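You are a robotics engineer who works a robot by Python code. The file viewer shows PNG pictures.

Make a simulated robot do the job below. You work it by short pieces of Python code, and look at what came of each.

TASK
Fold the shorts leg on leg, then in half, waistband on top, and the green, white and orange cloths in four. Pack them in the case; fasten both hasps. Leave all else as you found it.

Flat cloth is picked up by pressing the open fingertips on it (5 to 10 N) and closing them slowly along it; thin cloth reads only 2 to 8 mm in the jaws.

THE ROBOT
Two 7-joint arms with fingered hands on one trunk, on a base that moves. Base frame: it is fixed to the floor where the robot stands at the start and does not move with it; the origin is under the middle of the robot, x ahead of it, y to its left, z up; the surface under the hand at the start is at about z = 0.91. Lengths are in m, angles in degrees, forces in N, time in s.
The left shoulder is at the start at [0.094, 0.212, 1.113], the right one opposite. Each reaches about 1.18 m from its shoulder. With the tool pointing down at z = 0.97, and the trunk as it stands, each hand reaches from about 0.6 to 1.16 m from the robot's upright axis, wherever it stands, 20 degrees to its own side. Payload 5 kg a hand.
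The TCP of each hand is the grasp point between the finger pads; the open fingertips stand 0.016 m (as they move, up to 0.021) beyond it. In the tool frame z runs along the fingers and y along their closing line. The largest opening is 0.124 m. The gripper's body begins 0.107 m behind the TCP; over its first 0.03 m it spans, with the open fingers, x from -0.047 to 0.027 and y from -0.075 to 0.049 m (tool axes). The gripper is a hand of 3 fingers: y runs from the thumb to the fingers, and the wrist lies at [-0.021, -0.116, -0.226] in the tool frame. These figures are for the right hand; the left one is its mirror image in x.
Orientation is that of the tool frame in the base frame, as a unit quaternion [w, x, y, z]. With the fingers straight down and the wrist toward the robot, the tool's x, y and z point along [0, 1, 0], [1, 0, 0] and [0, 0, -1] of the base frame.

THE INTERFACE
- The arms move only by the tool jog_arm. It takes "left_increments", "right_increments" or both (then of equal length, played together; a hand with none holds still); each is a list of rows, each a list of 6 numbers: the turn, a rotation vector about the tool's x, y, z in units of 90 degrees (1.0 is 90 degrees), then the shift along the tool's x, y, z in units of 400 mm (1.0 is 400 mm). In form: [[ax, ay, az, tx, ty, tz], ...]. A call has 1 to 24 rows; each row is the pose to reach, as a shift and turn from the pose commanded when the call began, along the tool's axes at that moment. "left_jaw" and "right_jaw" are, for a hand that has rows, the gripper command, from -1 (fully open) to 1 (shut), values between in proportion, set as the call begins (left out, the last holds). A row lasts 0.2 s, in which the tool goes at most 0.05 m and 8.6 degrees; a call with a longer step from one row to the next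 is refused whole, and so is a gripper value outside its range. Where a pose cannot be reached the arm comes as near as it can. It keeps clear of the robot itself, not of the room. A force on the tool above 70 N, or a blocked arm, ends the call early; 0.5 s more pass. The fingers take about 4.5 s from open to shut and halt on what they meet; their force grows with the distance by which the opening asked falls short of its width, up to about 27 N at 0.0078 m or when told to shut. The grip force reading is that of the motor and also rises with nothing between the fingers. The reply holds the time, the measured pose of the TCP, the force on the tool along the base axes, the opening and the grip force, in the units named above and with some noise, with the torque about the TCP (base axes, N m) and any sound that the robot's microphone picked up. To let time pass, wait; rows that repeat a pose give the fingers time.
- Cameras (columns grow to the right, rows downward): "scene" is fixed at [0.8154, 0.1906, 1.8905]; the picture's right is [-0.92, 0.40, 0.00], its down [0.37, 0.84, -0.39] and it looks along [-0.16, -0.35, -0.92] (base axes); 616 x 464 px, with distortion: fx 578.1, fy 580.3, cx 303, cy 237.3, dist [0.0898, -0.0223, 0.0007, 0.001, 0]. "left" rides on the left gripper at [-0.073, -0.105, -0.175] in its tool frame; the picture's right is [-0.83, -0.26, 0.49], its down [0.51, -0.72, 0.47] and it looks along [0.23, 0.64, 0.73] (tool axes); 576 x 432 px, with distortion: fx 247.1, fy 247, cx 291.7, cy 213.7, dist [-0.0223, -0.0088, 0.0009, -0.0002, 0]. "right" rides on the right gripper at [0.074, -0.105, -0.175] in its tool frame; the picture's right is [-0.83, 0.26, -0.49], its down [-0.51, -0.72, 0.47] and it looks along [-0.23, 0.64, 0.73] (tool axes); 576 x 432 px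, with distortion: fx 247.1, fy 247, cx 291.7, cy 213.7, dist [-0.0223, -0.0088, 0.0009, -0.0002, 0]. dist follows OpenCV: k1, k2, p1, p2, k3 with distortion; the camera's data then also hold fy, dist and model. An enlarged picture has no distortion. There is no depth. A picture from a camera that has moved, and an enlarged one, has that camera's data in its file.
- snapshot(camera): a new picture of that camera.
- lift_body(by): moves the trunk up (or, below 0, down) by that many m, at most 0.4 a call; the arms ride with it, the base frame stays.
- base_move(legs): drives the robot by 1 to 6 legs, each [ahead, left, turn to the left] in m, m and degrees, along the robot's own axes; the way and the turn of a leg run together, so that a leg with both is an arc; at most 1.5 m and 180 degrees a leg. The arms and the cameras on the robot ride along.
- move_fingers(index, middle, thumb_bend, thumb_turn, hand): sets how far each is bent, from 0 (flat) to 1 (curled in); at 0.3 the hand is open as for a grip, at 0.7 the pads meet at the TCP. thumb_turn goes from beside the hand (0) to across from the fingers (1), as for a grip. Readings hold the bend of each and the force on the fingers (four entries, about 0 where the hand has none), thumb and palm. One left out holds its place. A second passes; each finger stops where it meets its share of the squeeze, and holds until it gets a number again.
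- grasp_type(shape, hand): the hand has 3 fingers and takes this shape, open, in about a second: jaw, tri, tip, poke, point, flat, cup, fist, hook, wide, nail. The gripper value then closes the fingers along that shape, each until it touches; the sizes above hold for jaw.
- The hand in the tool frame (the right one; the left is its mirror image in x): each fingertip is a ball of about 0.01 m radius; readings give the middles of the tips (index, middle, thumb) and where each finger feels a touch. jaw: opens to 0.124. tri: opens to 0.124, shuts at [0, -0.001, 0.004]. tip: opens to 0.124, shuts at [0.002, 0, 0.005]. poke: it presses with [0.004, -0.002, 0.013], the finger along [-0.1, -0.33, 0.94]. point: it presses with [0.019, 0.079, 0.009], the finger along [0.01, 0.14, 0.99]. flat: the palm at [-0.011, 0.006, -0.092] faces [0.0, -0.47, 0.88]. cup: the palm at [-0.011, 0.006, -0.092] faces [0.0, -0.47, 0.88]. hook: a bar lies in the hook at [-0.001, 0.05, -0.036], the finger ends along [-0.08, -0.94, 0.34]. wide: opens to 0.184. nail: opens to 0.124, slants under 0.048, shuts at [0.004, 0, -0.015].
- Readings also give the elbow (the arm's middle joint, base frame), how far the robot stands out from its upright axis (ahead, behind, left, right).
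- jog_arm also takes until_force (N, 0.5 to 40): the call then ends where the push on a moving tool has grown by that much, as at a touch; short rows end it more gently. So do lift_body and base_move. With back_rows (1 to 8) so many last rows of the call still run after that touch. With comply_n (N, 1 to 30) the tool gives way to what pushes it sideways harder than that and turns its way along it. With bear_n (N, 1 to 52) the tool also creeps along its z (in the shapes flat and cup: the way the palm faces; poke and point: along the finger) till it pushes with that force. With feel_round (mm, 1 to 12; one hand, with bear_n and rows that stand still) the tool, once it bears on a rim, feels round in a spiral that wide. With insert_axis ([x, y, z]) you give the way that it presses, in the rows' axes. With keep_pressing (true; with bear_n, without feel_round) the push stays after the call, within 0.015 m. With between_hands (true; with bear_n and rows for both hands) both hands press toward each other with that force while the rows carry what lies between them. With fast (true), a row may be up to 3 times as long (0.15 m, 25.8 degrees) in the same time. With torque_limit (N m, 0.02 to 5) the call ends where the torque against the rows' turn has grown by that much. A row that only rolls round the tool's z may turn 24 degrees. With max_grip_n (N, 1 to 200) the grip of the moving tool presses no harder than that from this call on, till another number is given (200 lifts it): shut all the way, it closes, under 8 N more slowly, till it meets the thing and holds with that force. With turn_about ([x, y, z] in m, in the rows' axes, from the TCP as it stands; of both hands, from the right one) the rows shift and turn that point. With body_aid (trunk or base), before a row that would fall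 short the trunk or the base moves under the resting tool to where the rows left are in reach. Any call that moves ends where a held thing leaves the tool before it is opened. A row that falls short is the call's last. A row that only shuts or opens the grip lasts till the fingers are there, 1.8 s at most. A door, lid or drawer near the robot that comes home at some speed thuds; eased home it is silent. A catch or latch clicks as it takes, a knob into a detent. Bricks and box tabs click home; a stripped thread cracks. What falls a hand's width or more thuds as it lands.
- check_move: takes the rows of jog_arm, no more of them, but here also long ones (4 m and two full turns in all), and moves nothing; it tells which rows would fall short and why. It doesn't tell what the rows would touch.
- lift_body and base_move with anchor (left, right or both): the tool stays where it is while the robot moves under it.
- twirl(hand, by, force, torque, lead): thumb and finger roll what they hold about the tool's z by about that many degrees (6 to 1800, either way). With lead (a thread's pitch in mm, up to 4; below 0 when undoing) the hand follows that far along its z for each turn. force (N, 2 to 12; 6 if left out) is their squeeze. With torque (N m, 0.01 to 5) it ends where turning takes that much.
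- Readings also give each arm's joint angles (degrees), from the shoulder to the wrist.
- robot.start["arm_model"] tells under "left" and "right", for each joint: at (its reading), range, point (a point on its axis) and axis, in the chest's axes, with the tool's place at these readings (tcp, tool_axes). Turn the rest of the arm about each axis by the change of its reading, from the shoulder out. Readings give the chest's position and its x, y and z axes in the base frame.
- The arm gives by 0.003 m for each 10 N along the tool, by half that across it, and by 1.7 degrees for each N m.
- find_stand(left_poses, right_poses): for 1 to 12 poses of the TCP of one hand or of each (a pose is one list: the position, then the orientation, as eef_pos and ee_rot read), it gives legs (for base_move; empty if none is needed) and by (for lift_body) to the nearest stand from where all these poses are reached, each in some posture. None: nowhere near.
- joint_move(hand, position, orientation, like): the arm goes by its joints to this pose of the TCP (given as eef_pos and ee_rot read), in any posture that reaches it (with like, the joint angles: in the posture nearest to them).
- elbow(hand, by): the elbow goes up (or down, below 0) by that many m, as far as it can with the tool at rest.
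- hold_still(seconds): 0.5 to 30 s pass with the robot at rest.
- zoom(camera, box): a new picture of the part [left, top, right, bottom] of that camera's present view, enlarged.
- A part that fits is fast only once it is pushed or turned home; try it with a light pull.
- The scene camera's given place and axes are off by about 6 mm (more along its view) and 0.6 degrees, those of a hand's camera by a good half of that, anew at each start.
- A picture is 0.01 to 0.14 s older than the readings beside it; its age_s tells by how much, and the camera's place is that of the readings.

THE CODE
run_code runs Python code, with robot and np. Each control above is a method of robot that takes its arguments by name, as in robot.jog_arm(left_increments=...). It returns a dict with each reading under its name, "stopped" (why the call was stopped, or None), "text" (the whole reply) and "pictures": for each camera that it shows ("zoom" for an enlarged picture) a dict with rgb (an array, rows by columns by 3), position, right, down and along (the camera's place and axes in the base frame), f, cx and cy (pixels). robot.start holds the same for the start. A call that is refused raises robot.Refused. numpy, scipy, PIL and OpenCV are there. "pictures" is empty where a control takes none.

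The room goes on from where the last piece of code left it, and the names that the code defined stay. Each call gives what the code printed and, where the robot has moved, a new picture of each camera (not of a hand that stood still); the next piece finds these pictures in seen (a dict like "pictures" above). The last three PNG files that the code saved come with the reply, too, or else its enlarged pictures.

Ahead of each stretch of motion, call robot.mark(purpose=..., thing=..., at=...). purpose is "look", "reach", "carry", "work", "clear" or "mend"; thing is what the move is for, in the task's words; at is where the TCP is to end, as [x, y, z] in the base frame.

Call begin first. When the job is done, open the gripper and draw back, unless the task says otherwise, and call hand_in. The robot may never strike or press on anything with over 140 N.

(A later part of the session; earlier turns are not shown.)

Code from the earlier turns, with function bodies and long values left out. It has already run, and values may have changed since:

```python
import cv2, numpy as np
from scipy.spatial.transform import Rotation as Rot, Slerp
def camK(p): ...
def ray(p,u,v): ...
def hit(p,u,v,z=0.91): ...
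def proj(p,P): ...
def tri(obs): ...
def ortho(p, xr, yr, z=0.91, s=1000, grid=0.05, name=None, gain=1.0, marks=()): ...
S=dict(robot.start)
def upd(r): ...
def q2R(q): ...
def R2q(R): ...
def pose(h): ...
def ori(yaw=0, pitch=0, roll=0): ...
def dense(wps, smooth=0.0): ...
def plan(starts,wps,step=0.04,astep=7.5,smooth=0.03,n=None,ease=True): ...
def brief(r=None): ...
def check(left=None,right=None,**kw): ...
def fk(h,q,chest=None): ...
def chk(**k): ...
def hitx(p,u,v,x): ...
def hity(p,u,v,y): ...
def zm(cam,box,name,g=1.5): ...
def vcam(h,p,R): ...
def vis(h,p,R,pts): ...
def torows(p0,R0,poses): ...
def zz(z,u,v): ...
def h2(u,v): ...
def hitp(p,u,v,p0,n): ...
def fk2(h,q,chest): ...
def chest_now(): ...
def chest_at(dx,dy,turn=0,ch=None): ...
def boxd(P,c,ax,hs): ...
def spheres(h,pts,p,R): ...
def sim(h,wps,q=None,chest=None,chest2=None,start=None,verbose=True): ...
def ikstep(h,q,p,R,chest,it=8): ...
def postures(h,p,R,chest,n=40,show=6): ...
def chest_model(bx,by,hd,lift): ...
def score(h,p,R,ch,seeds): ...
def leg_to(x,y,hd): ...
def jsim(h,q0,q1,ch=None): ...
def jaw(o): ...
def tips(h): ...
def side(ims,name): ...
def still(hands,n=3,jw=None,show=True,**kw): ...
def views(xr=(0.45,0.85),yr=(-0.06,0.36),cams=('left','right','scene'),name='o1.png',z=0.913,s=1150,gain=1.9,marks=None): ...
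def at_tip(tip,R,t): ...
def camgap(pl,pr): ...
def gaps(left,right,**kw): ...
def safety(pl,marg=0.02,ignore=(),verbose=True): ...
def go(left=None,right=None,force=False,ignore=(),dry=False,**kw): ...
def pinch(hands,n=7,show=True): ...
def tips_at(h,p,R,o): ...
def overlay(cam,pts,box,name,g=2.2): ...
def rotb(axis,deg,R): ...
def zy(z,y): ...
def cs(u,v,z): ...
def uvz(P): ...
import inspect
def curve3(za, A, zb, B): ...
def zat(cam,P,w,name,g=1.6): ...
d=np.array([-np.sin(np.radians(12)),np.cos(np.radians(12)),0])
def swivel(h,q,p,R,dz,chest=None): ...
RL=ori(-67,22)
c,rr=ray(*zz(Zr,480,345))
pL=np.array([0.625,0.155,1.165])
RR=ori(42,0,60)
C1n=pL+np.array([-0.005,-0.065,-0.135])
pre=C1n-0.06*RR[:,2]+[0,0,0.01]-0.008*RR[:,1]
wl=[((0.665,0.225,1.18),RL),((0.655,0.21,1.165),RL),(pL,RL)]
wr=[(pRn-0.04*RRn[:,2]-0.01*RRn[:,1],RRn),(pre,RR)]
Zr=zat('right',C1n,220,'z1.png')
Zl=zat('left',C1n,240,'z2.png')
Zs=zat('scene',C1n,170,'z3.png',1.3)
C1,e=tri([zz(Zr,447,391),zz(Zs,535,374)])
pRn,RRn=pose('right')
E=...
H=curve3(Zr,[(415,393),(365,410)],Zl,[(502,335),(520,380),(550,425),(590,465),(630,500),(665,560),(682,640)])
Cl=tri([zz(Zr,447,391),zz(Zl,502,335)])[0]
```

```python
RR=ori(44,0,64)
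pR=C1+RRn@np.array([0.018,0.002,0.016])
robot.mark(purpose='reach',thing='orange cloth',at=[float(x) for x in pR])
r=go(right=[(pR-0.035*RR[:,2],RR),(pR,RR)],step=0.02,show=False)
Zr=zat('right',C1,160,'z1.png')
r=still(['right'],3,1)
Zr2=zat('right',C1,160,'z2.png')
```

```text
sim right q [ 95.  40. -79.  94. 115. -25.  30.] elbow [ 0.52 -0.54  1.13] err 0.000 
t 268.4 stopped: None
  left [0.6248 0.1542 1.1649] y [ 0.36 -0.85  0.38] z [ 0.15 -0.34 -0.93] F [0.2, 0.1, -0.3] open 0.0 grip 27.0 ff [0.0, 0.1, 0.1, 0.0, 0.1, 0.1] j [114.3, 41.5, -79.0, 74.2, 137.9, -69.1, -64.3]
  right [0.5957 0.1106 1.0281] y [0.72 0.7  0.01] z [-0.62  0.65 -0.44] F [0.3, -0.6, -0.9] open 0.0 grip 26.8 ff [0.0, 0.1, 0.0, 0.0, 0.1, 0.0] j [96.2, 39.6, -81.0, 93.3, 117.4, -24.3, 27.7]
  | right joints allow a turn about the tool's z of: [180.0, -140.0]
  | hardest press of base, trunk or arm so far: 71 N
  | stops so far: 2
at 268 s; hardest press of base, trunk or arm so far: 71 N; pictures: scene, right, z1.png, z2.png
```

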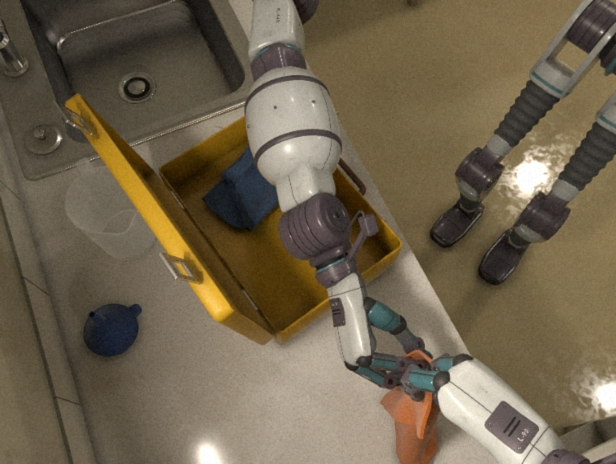

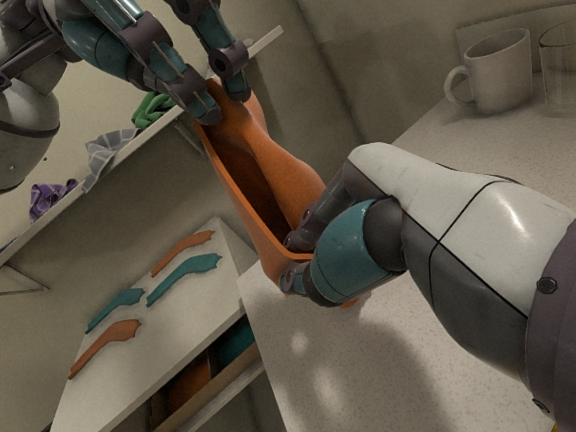

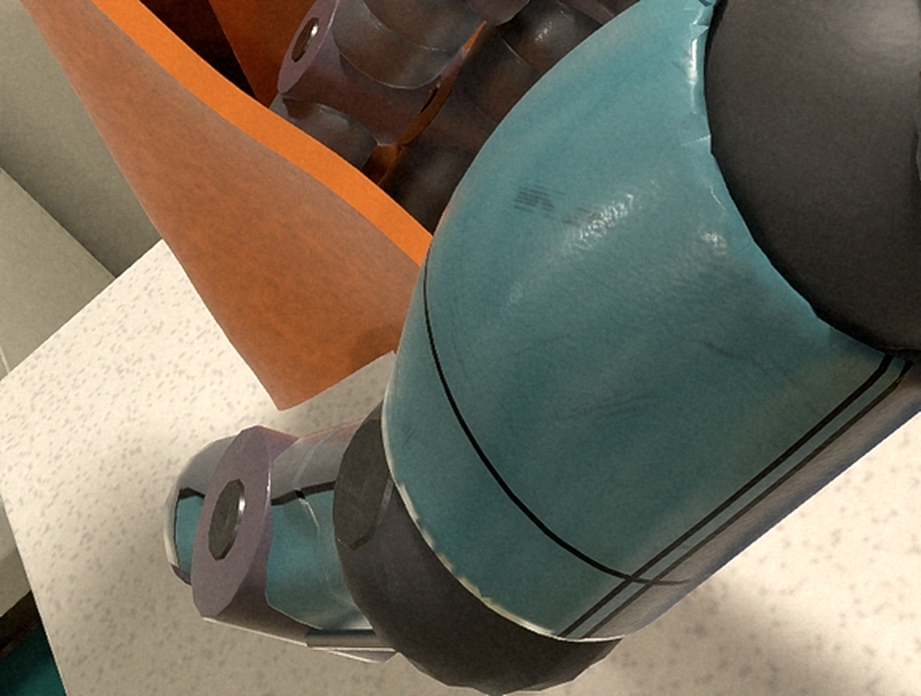

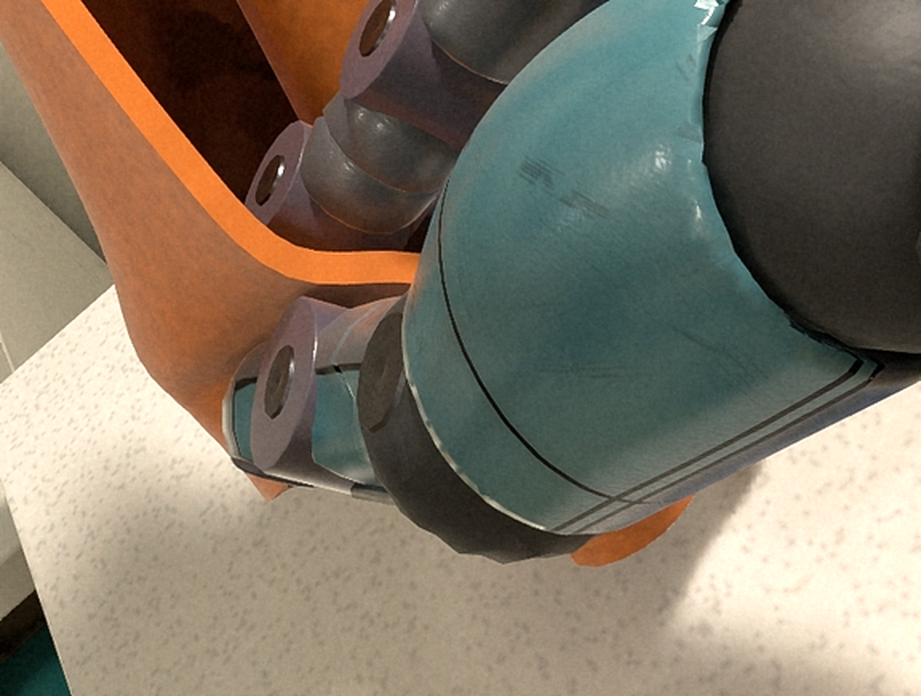

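```python
def pairpath(pL1,RL1,pR1,RR1,k=6):
    (pL0,RL0),(pR0,RR0)=pose('left'),pose('right');a=pR0-pL0;b=np.array(pR1)-np.array(pL1);wl=[];wr=[]
    for s in np.linspace(0,1,k+1)[1:]:
        v=a/np.linalg.norm(a)*(1-s)+b/np.linalg.norm(b)*s;v*=(np.linalg.norm(a)*(1-s)+np.linalg.norm(b)*s)/np.linalg.norm(v)
        p=pL0*(1-s)+np.array(pL1)*s
        wl.append((p,Slerp([0,1],Rot.from_matrix([RL0,RL1]))(s).as_matrix()));wr.append((p+v,Slerp([0,1],Rot.from_matrix([RR0,RR1]))(s).as_matrix()))
    return wl,wr
def go2(wl,wr,n,lj=None,rj=None,ignore=(),dry=False,show=True,ease=True,force=False,**kw):
    # both hands in step: the k-th waypoints are passed at the same time
    pl={};w=np.ones(n)
    if ease and n>3:w[0]=w[-1]=0.5
    s=np.cumsum(w)/w.sum()
    W={h:[pose(h)]+[(np.array(p,float),R) for p,R in x] for h,x in (('left',wl),('right',wr))}
    seg=np.max([[max(np.linalg.norm(b[0]-a[0])/0.04,np.degrees(Rot.from_matrix(a[1].T@b[1]).magnitude())/7.5,1e-3) for a,b in zip(x[:-1],x[1:])] for x in W.values()],axis=0)
    c=np.r_[0,np.cumsum(seg)]/seg.sum()
    for h,x in W.items():
        P=np.array([p for p,R in x]);sl=Slerp(c,Rot.from_matrix([R for p,R in x]))
        pl[h]=[(np.array([np.interp(t,c,P[:,k]) for k in range(3)]),sl(min(t,1.0)).as_matrix()) for t in s]
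    ok=safety(pl,ignore=ignore);dd=[np.linalg.norm(a[0]-b[0]) for a,b in zip(pl['left'],pl['right'])]
    print(' spacing %.3f..%.3f rows needed %.1f'%(min(dd),max(dd),seg.sum()+1))
    if dry:return ok
    if not ok and not force:raise RuntimeError('not moved: clearance check failed')
    st={h:W[h][0] for h in W};k=int(np.ceil(n/24));per=int(np.ceil(n/k));i=0
    while i<n:
        a={h+'_increments':torows(*st[h],pl[h][i:i+per]) for h in pl}
        if lj is not None and i==0:a['left_jaw']=lj
        if rj is not None and i==0:a['right_jaw']=rj
        r=upd(robot.jog_arm(**a,**kw));i+=per
        if r['stopped']:brief(r);raise RuntimeError(r['stopped'])
        st={h:pl[h][min(i,n)-1] for h in pl}
    if show:brief(r)
    return r
c=np.array([0.65,0.155,1.165]);RLf=ori(4,22);RRf=ori(20,22,16)
wl,wr=pairpath(c+0.075*d,RLf,c-0.075*d,RRf)
print(camgap((c+0.075*d,RLf),(c-0.075*d,RRf)))
robot.mark(purpose='work',thing='orange cloth',at=[float(x) for x in c-0.075*d])
r=go2(wl,wr,13)
Zr=zat('right',c-[0,0,0.1],330,'z1.png');Zl=zat('left',c-[0,0,0.1],330,'z2.png');Zs=zat('scene',c-[0,0,0.05],220,'z3.png',1.3)
```

```text
0.046642602570207574
 sim left q [126.  54. -95. 105.  57. -44.  48.] elbow [0.03 0.4  1.31] err 0.000 
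 sim right q [124.  35. -94. 110.  39. -67.  94.] elbow [ 0.55 -0.5   1.32] err 0.000 
 spacing 0.146..0.150 rows needed 10.5
t 272.2 stopped: None
  left [0.6341 0.2288 1.1651] y [0.93 0.06 0.37] z [ 0.37  0.02 -0.93] F [-0.1, 0.0, 0.4] open 0.0 grip 26.5 ff [0.0, 0.0, 0.1, 0.0, 0.1, 0.1] j [134.4, 53.2, -105.8, 104.9, 59.4, -39.1, 50.9]
  right [0.6648 0.0814 1.1652] y [0.87 0.32 0.38] z [ 0.25  0.38 -0.89] F [0.0, 0.3, -0.5] open 0.0 grip 26.8 ff [0.1, 0.0, 0.0, 0.1, 0.0, 0.1] j [129.7, 34.8, -99.9, 110.0, 40.2, -64.1, 98.1]
  | left joints allow a turn about the tool's z of: [20.0, -140.0]
  | right joints allow a turn about the tool's z of: [100.0, -50.0]
  | hardest press of base, trunk or arm so far: 71 N
  | stops so far: 2
at 273 s; hardest press of base, trunk or arm so far: 71 N; pictures: scene, right, left, z1.png, z2.png, z3.png
```

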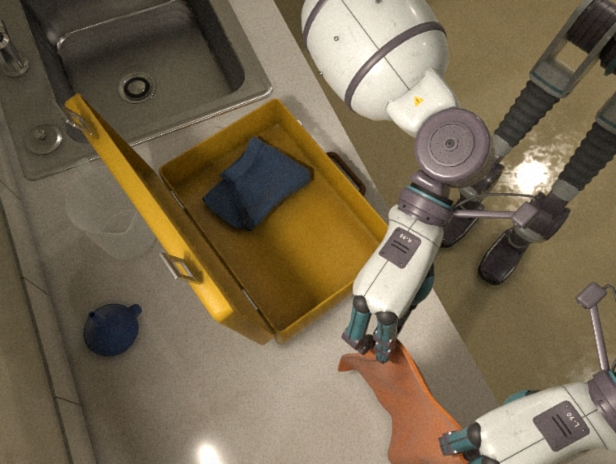

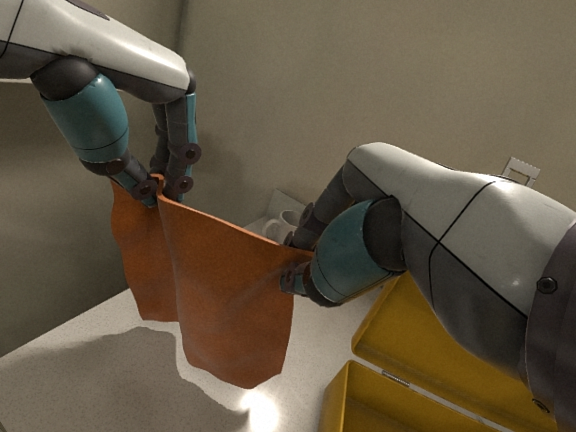

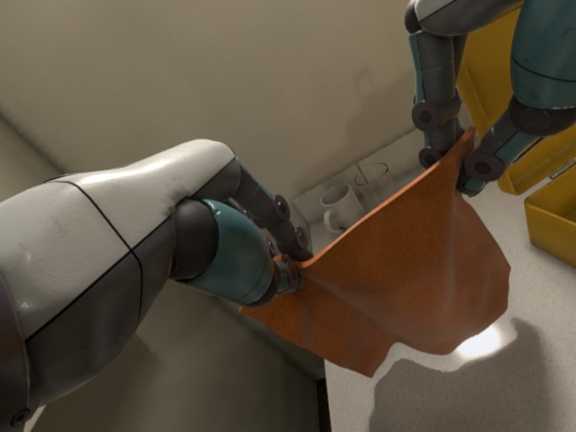

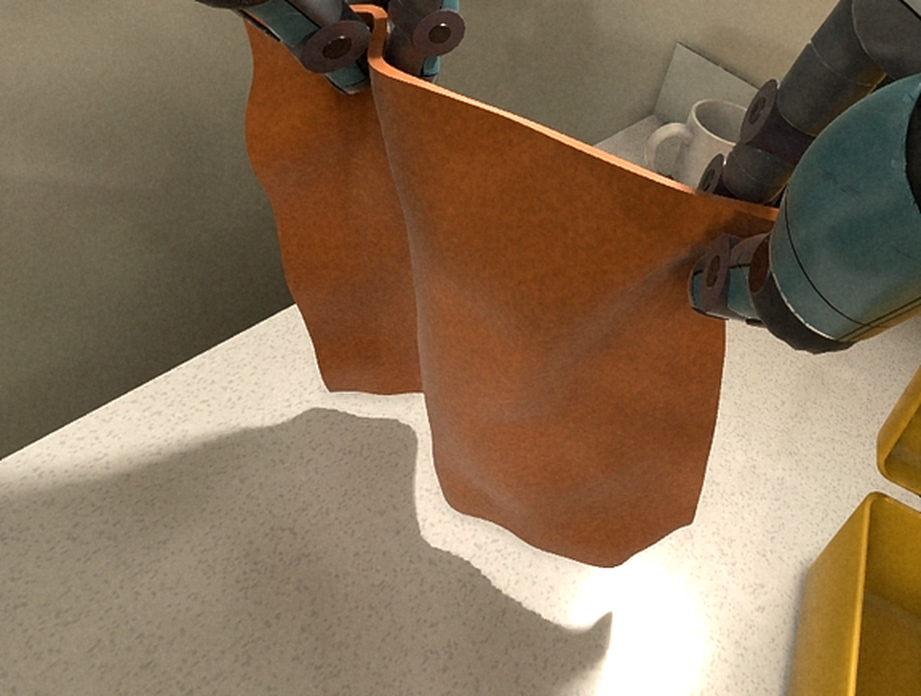

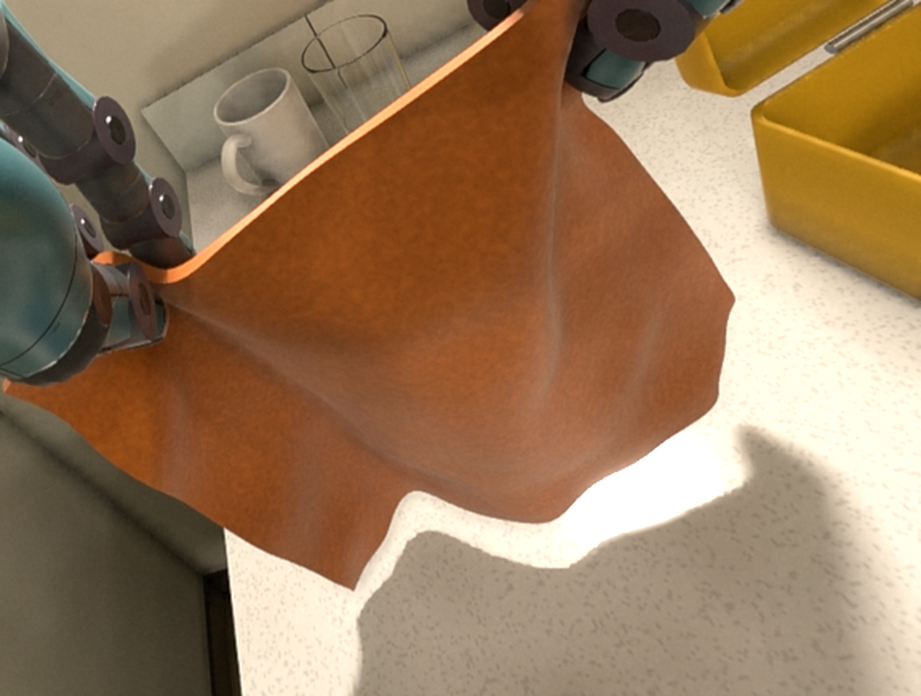

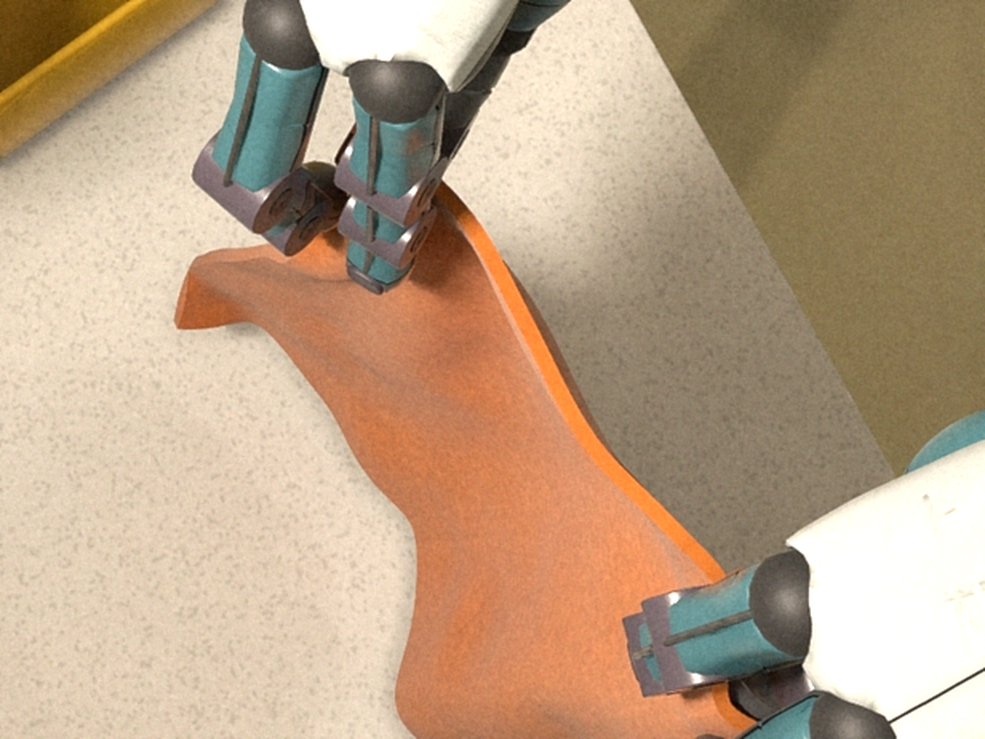

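```python
BL=tri([zz(Zr,328,390),zz(Zl,355,588)]);BR=tri([zz(Zr,692,523),zz(Zl,733,298),zz(Zs,176,327)]);print(BL,BR)
TL=tri([zz(Zr,246,22),zz(Zl,5,388)]);print(TL,np.linalg.norm(TL[0]-BL[0]))
def pair(x,z,pitch,y=0.155,sp=0.15,psi=12,oy=8,ro=16,lro=0):
    dd=np.array([-np.sin(np.radians(psi)),np.cos(np.radians(psi)),0]);c=np.array([x,y,z])
    return (c+sp/2*dd,ori(psi-oy,pitch,lro)),(c-sp/2*dd,ori(psi+oy,pitch,ro))
tn=np.tan(np.radians(12))
W=[pair(x,z,p,y=0.16+(x-0.65)*tn) for x,z,p in ((0.665,1.15,26),(0.64,1.09,28),(0.585,1.02,28),(0.565,0.995,25))]
wl=[w[0] for w in W];wr=[w[1] for w in W]
ql,_,_=sim('left',wl);qr,_,_=sim('right',wr)
W2=[pair(x,z,p,y=0.16+(x-0.65)*tn) for x,z,p in ((0.61,1.02,10),(0.68,1.0,-8),(0.72,0.945,-15))]
sim('left',[w[0] for w in W2],q=ql);sim('right',[w[1] for w in W2],q=qr);print([round(camgap(*w),3) for w in W+W2])
```

```text
(array([0.6475, 0.2565, 0.9122]), [0.009520783509234878, 0.00952078350923499]) (array([0.6959, 0.0472, 0.9621]), [0.008411832441470143, 0.01878601959541773, 0.01794277534303379])
(array([0.652 , 0.3186, 1.1275]), [0.0008862309258974941, 0.0008862309258973641]) 0.22408570230390423
    left [0.649 0.237 1.15 ] q [ 130.   53. -104.  104.   50.  -36.   56.] elbow [0.03 0.4  1.33] err 0.000
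    left [0.624 0.231 1.09 ] q [ 122.   57. -101.  109.   36.  -36.   64.] elbow [0.01 0.41 1.28] err 0.000
    left [0.569 0.22  1.02 ] q [112.  62. -98. 117.  23. -37.  71.] elbow [-0.03  0.42  1.24] err 0.000
    left [0.549 0.215 0.995] q [111.  63. -99. 118.  25. -38.  69.] elbow [-0.04  0.42  1.23] err 0.000
   clear {'shelf': (0.024, 'elbow')}
    right [0.681 0.09  1.15 ] q [ 127.   34. -100.  109.   33.  -63.  100.] elbow [ 0.55 -0.5   1.33] err 0.000
    right [0.656 0.085 1.09 ] q [ 121.   35. -101.  113.   22.  -66.  105.] elbow [ 0.55 -0.5   1.29] err 0.000
    right [0.601 0.073 1.02 ] q [ 114.   35. -102.  119.   14.  -73.  110.] elbow [ 0.55 -0.49  1.24] err 0.000
    right [0.581 0.069 0.995] q [ 111.   34. -101.  120.   14.  -74.  110.] elbow [ 0.55 -0.49  1.22] err 0.000
   clear {'case': (0.079, 'hand1')}
    left [0.594 0.225 1.02 ] q [ 123.   54. -104.  106.   58.  -44.   48.] elbow [0.04 0.41 1.29] err 0.000
    left [0.664 0.24  1.   ] q [ 122.   39. -103.   81.   84.  -55.   26.] elbow [0.15 0.35 1.3 ] err 0.000
    left [0.704 0.248 0.945] q [ 117.   30. -102.   65.   89.  -59.   17.] elbow [0.21 0.31 1.26] err 0.000
   clear {'shelf': (0.027, 'elbow'), 'counter': (0.074, 'fing')}
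    right [0.626 0.078 1.02 ] q [116.  34. -97. 110.  40. -66.  98.] elbow [ 0.55 -0.49  1.26] err 0.000
    right [0.696 0.093 1.   ] q [116.  29. -94.  88.  68. -62.  76.] elbow [ 0.55 -0.45  1.26] err 0.000
    right [0.736 0.102 0.945] q [111.  24. -93.  74.  76. -61.  64.] elbow [ 0.55 -0.41  1.22] err 0.000
   clear {'counter': (0.069, 'fing'), 'case': (0.064, 'hand1'), 'lid': (0.027, 'hand0')}
[0.049, 0.05, 0.05, 0.048, 0.038, 0.023, 0.016]
at 273 s; hardest press of base, trunk or arm so far: 71 N; pictures: none, as the robot has not moved
```

```python
W=[pair(x,z,p,y=0.16+(x-0.65)*tn) for x,z,p in ((0.68,1.155,26),(0.665,1.10,27),(0.615,1.03,22),(0.585,0.995,14))]
robot.mark(purpose='work',thing='orange cloth',at=[float(x) for x in W[-1][0][0]])
r=go2([w[0] for w in W],[w[1] for w in W],13)
print(S['left_elbow'])
Pn=views(xr=(0.5,0.85),yr=(0.0,0.36))
```

```text
sim left q [ 118.   58. -102.  111.   47.  -42.   55.] elbow [0.01 0.41 1.26] err 0.000 
 sim right q [113.  34. -98. 115.  31. -68. 103.] elbow [ 0.55 -0.49  1.23] err 0.000 
 spacing 0.150..0.150 rows needed 6.6
t 276.4 stopped: None
  left [0.5697 0.2207 0.9945] y [0.97 0.07 0.24] z [ 0.24  0.02 -0.97] F [-0.1, 0.0, 0.6] open 0.0 grip 27.0 ff [0.0, 0.0, 0.1, 0.0, 0.0, 0.1] j [123.7, 56.7, -109.8, 111.3, 46.2, -39.3, 59.1]
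  right [0.6004 0.0733 0.9951] y [0.91 0.33 0.24] z [ 0.13  0.34 -0.93] F [-0.2, 0.1, -0.4] open 0.0 grip 26.9 ff [0.1, 0.1, 0.0, 0.0, 0.1, 0.0] j [118.1, 33.4, -104.3, 114.4, 31.6, -65.9, 107.4]
  | left joints allow a turn about the tool's z of: [20.0, -130.0]
  | right joints allow a turn about the tool's z of: [90.0, -360.0]
  | hardest press of base, trunk or arm so far: 71 N
  | stops so far: 2
[0.012, 0.412, 1.2902]
at 276 s; hardest press of base, trunk or arm so far: 71 N; pictures: scene, right, left, o1.png
```

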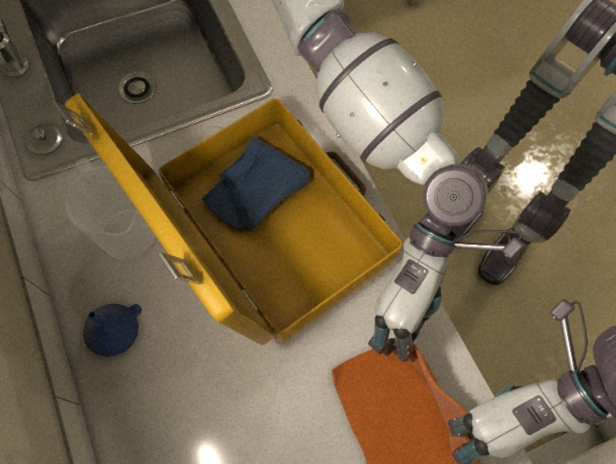

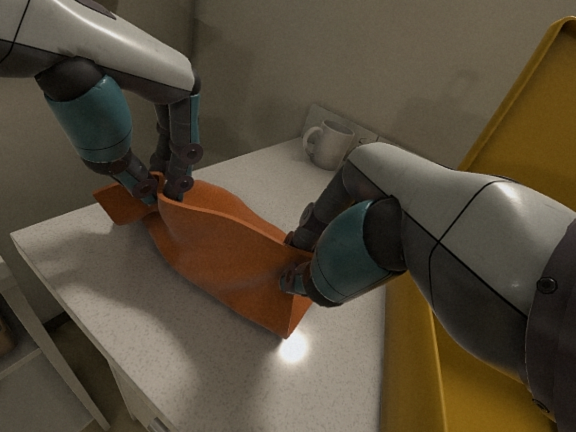

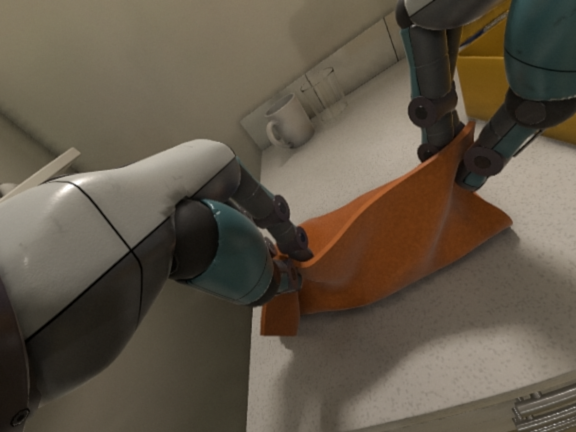

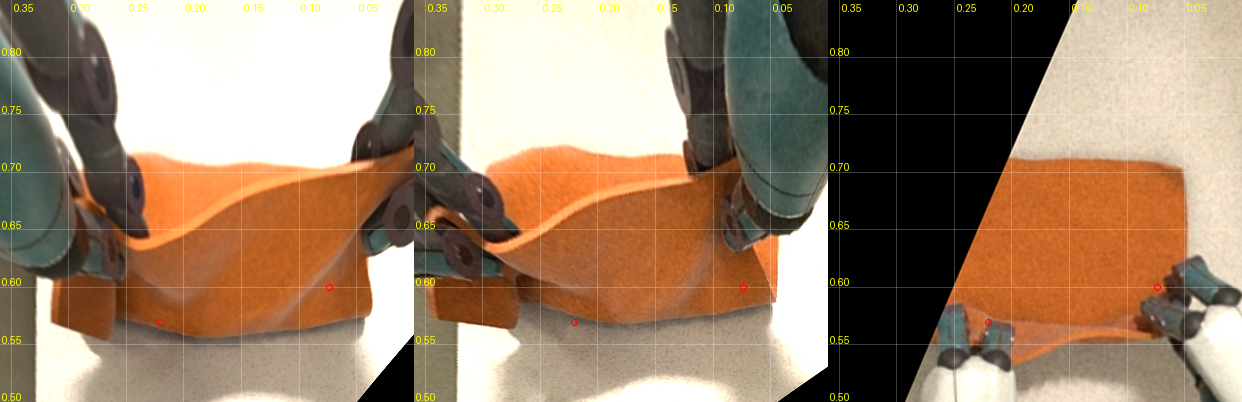

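```python
Zr=zm('right',[70,140,270,290],'z1.png',1.8);Zl=zm('left',[220,220,380,340],'z2.png',1.8)
```

```text
at 277 s; hardest press of base, trunk or arm so far: 71 N; pictures: z1.png, z2.png
```

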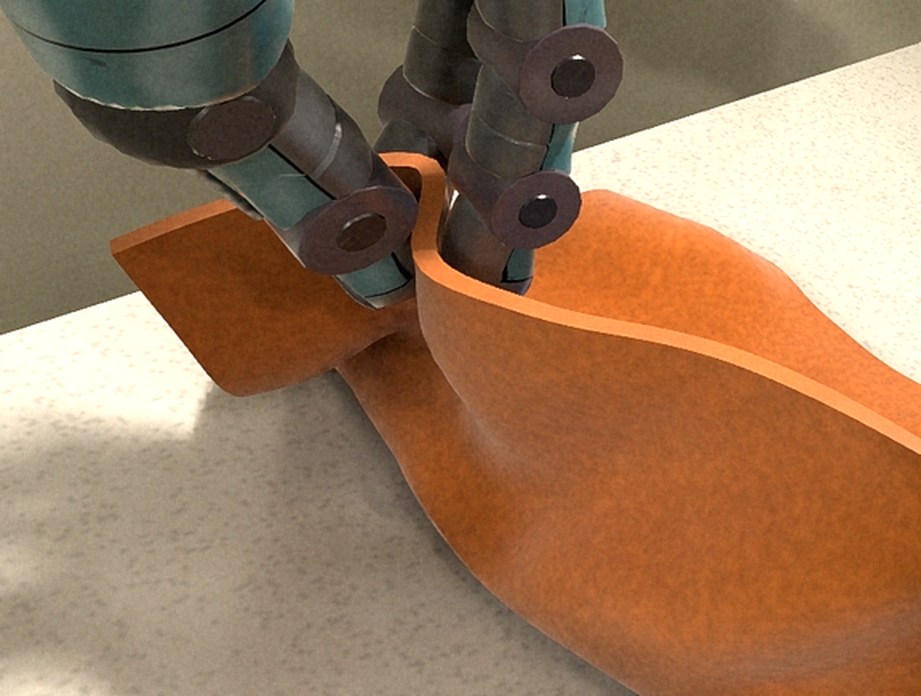

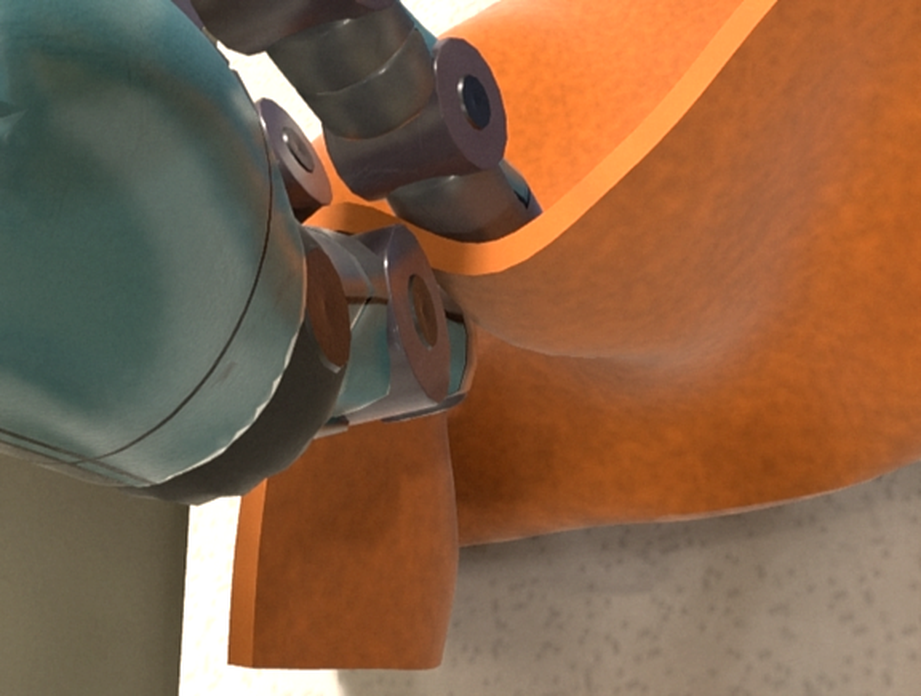

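```python
W=[pair(0.615,1.02,5,y=0.147,psi=7,oy=9,ro=19),pair(0.66,0.995,-8,y=0.148,psi=2,oy=9,ro=22,sp=0.151),pair(0.684,0.952,-15,y=0.149,psi=0,oy=9,ro=22,sp=0.152)]
print([round(camgap(*w),3) for w in W])
robot.mark(purpose='work',thing='orange cloth',at=[float(x) for x in W[-1][0][0]])
r=go2([w[0] for w in W],[w[1] for w in W],12)
Pn=views(xr=(0.5,0.85),yr=(0.0,0.36))
Zr=zm('right',[60,130,360,355],'z1.png',1.6)
```

```text
[0.049, 0.048, 0.041]
 sim left q [ 119.   31. -104.   69.   95.  -58.    5.] elbow [0.2  0.32 1.28] err 0.000 
 sim right q [112.  32. -95.  90.  67. -60.  90.] elbow [ 0.55 -0.47  1.23] err 0.000 
 spacing 0.150..0.152 rows needed 5.6
t 280.1 stopped: None
  left [0.6846 0.2251 0.9527] y [ 0.95 -0.15 -0.26] z [-0.25  0.04 -0.97] F [0.1, 0.2, 0.1] open 0.0 grip 26.7 ff [0.0, 0.0, 0.1, 0.1, 0.0, 0.1] j [122.7, 30.2, -111.3, 69.5, 100.6, -53.8, 4.6]
  right [0.6837 0.0733 0.9504] y [ 0.95  0.16 -0.26] z [-0.3   0.33 -0.89] F [-0.2, -0.2, -1.1] open 0.0 grip 27.2 ff [0.1, 0.0, 0.0, 0.0, 0.0, 0.0] j [114.9, 31.3, -99.5, 90.1, 69.8, -57.3, 90.9]
  | left joints allow a turn about the tool's z of: [60.0, -90.0]
  | right joints allow a turn about the tool's z of: [130.0, -170.0]
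  | hardest press of base, trunk or arm so far: 71 N
  | stops so far: 2
at 280 s; hardest press of base, trunk or arm so far: 71 N; pictures: scene, right, left, o1.png, z1.png
```

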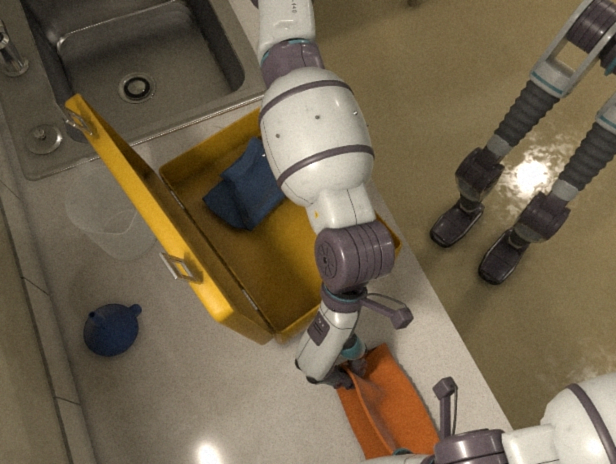

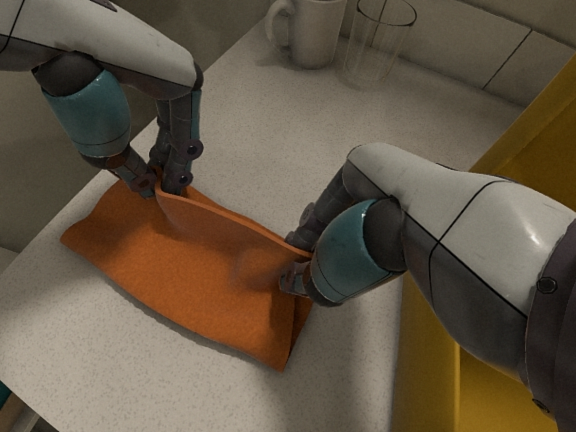

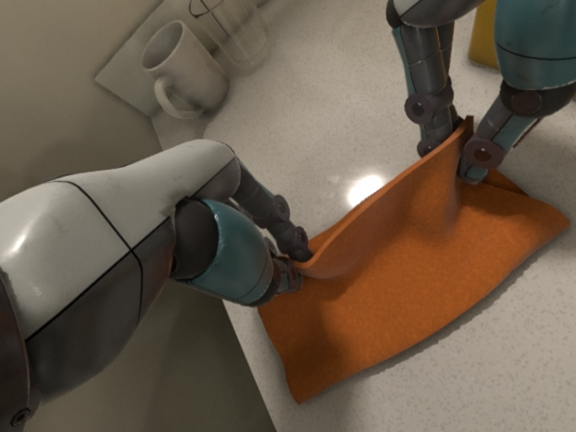

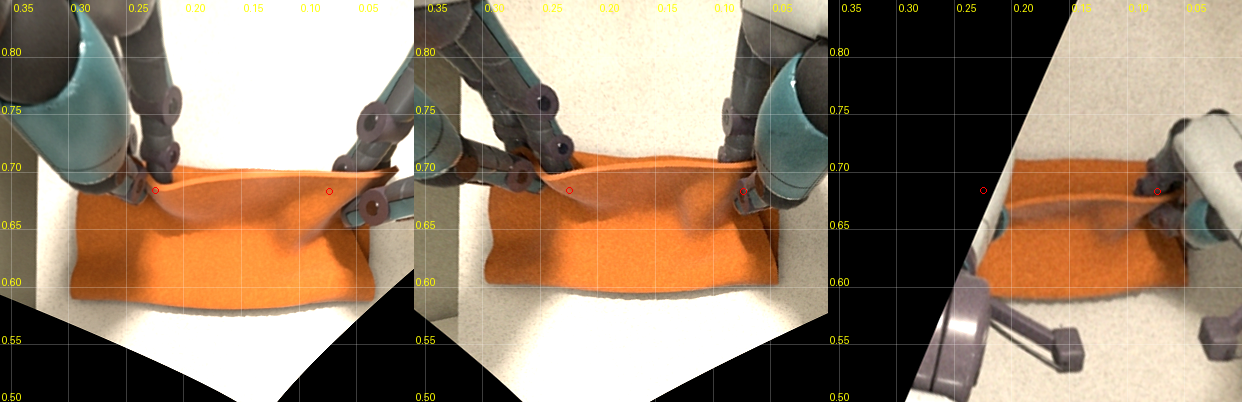

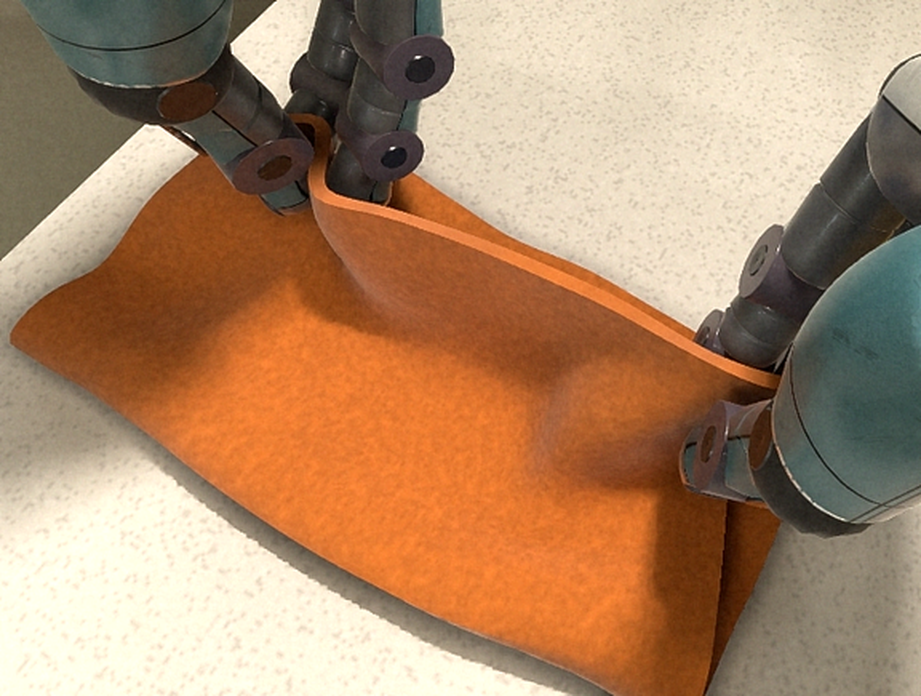

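```python
w=pair(0.688,0.943,-15,y=0.149,psi=0,oy=9,ro=22,sp=0.152)
r=go2([w[0]],[w[1]],2,show=False,ignore=('counter',))
robot.mark(purpose='clear',thing='orange cloth',at=[0.70,0.24,1.02])
r=still(['left','right'],3,jaw(0.036),show=False)
W=[pair(0.703,0.962,-13,y=0.149,psi=0,oy=9,ro=22,sp=0.154),pair(0.712,1.0,-8,y=0.152,psi=0,oy=9,ro=20,sp=0.165),pair(0.70,1.03,-2,y=0.165,psi=0,oy=12,ro=15,sp=0.19)]
r=go2([w[0] for w in W],[w[1] for w in W],6)
Pn=views(xr=(0.5,0.85),yr=(0.0,0.36))
Zr=zm('right',[60,170,360,395],'z1.png',1.6)
```

```text
sim left q [ 121.   30. -110.   68.   99.  -54.    4.] elbow [0.21 0.31 1.29] err 0.000 
 sim right q [114.  31. -99.  90.  69. -57.  91.] elbow [ 0.55 -0.47  1.24] err 0.000 
 spacing 0.152..0.152 rows needed 1.3
 sim left q [ 122.   37. -102.   73.   98.  -49.   -2.] elbow [0.16 0.35 1.3 ] err 0.000 
 sim right q [121.  31. -99.  95.  60. -64.  90.] elbow [ 0.55 -0.47  1.29] err 0.000 
 spacing 0.153..0.190 rows needed 3.7
t 284.8 stopped: None
  left [0.7001 0.2608 1.0295] y [ 0.98 -0.21 -0.04] z [-0.04  0.01 -1.  ] F [0.0, 0.2, 0.3] open 0.0375 grip 0.0 ff [0.0, 0.1, 0.1, 0.0, 0.0, 0.0] j [124.2, 36.9, -105.6, 72.7, 101.1, -47.6, -2.5]
  right [0.6996 0.0695 1.0302] y [ 0.98  0.2  -0.03] z [-0.08  0.25 -0.97] F [-0.1, 0.5, -1.2] open 0.0366 grip 0.1 ff [0.0, 0.0, 0.0, 0.0, 0.0, 0.0] j [122.5, 31.1, -101.5, 95.3, 60.4, -62.9, 91.8]
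  | left joints allow a turn about the tool's z of: [70.0, -150.0]
  | right joints allow a turn about the tool's z of: [120.0, -210.0]
  | hardest press of base, trunk or arm so far: 71 N
  | stops so far: 2
at 285 s; hardest press of base, trunk or arm so far: 71 N; pictures: scene, right, left, o1.png, z1.png
```

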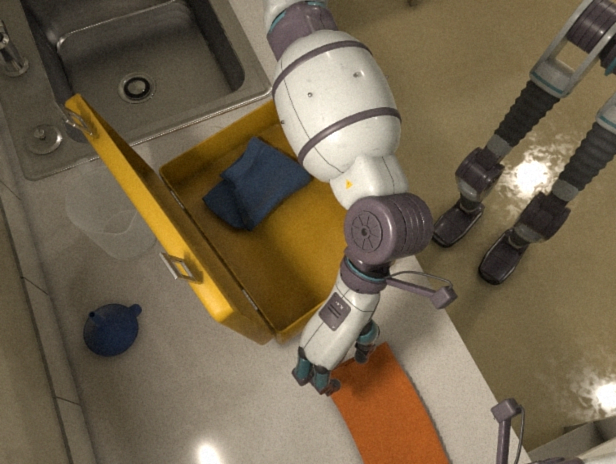

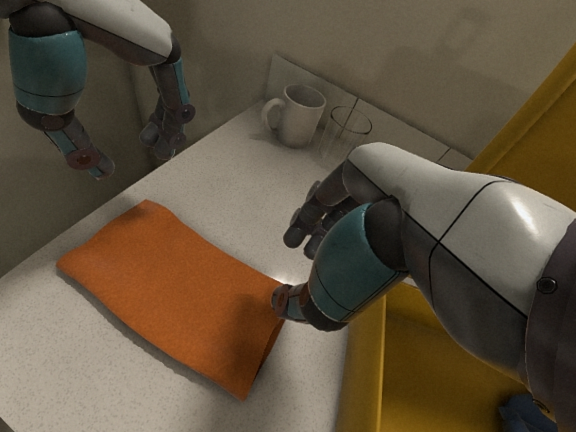

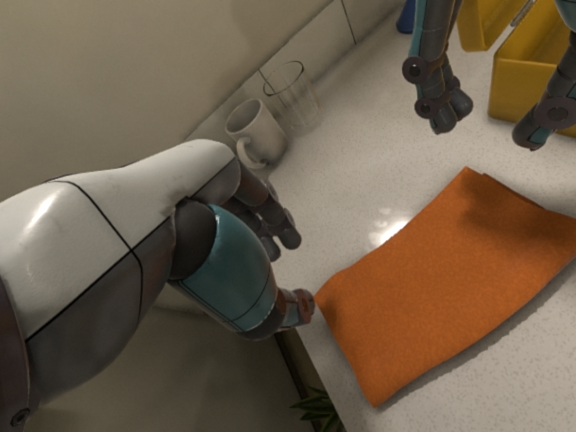

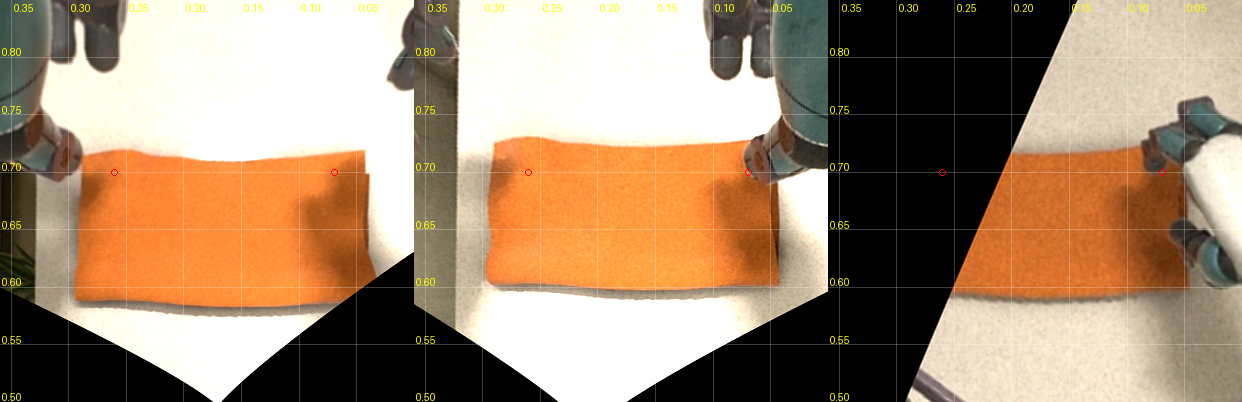

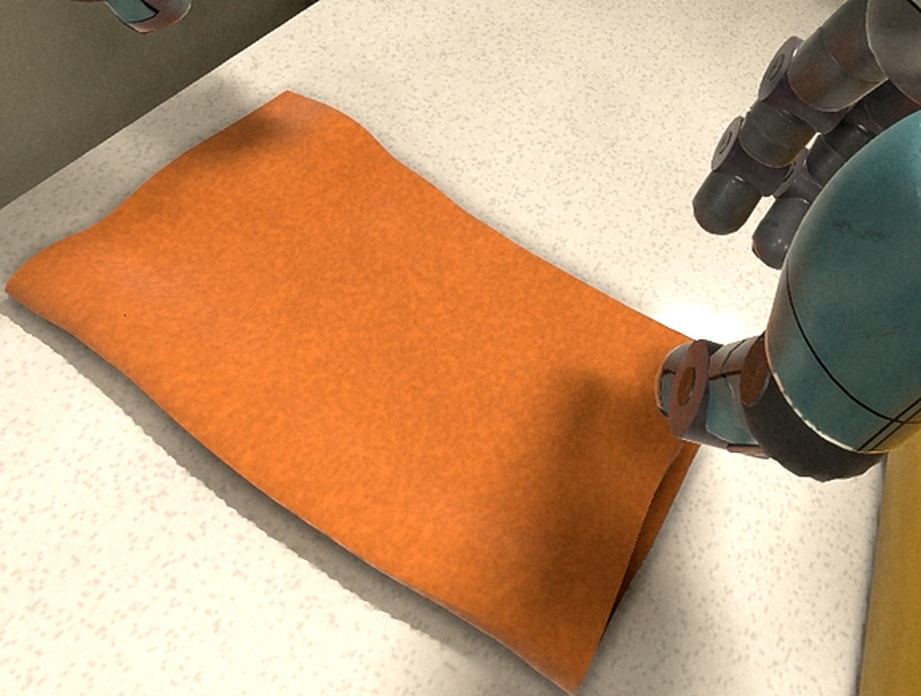

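```python
pc=np.array([0.659,0.169,0.93]);Rp=ori(90,1.6)
print(np.round(tips_at('right',pc,Rp,0.09),3))
q,_,_=sim('right',[((0.68,0.11,1.02),ori(50,0,8)),(pc+[0,0,0.04],Rp),(pc,Rp),(pc+[0,0,0.14],Rp),(cs(0.18,0.0,1.05),ori(102,20)),(cs(0.18,0.15,0.96),ori(102,25))])
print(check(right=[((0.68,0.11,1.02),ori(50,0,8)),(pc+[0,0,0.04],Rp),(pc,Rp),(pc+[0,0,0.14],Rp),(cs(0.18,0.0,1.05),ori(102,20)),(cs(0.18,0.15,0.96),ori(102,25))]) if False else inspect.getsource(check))
```

```text
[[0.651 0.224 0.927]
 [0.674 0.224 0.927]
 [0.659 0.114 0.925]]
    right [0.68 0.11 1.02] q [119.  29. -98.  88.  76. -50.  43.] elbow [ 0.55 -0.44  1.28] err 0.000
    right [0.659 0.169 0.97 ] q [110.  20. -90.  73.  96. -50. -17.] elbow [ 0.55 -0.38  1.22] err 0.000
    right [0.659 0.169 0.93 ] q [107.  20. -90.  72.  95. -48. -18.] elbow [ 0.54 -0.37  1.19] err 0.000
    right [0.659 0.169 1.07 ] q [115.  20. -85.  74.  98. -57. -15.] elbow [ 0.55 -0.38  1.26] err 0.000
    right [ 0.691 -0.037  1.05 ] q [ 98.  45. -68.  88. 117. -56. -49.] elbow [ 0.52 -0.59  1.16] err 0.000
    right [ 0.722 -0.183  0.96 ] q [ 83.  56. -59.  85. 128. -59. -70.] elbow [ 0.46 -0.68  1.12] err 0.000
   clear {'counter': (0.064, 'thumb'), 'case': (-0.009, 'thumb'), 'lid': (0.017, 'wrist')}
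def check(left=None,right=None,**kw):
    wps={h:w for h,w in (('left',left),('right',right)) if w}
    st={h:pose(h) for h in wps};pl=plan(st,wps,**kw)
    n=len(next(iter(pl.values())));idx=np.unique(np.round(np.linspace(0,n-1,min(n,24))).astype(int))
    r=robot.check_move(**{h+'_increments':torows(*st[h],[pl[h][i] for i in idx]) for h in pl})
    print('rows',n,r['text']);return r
at 285 s; hardest press of base, trunk or arm so far: 71 N; pictures: none, as the robot has not moved
```

```python
pc=np.array([0.661,0.169,0.936])
wl=[((0.715,0.325,1.09),ori(-15,-4)),((0.72,0.335,1.11),ori(-15,-5)),((0.72,0.336,1.112),ori(-15,-5))]
wr=[((0.685,0.10,1.02),ori(45,0,8)),(pc+[0,-0.005,0.045],ori(85,1.6)),(pc,Rp)]
robot.mark(purpose='reach',thing='orange cloth',at=pc.tolist())
r=go2(wl,wr,14,rj=jaw(0.088),ignore=('counter',),show=False)
r=still(['right'],n=4,bear_n=8)
P0=views(xr=(0.5,0.8),yr=(0.0,0.34),name='o1.png')
```

```text
sim left q [122.  32. -92.  53. 104. -64. -20.] elbow [0.2  0.32 1.31] err 0.000 
 sim right q [108.  20. -91.  72.  96. -48. -18.] elbow [ 0.55 -0.37  1.2 ] err 0.000 
 spacing 0.195..0.250 rows needed 12.1
t 289.3 stopped: None
  left [0.7192 0.3353 1.1122] y [ 0.96 -0.26 -0.08] z [-0.08  0.02 -1.  ] F [0.3, 0.3, 0.2] open 0.0375 grip 0.2 ff [0.0, 0.1, 0.0, 0.0, 0.1, 0.0] j [125.5, 32.0, -99.5, 53.2, 110.5, -61.4, -21.2]
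  right [0.6596 0.1697 0.93  ] y [-0.    1.    0.02] z [ 0.    0.02 -1.  ] F [0.4, 1.1, 8.3] open 0.0888 grip 0.0 ff [0.1, 0.1, 0.0, 0.0, 0.1, 0.1] j [109.7, 19.5, -93.9, 71.9, 97.9, -45.9, -18.5]
  | right joints allow a turn about the tool's z of: [180.0, -70.0]
  | hardest press of base, trunk or arm so far: 71 N
  | stops so far: 2
at 289 s; hardest press of base, trunk or arm so far: 71 N; pictures: scene, right, left, o1.png
```

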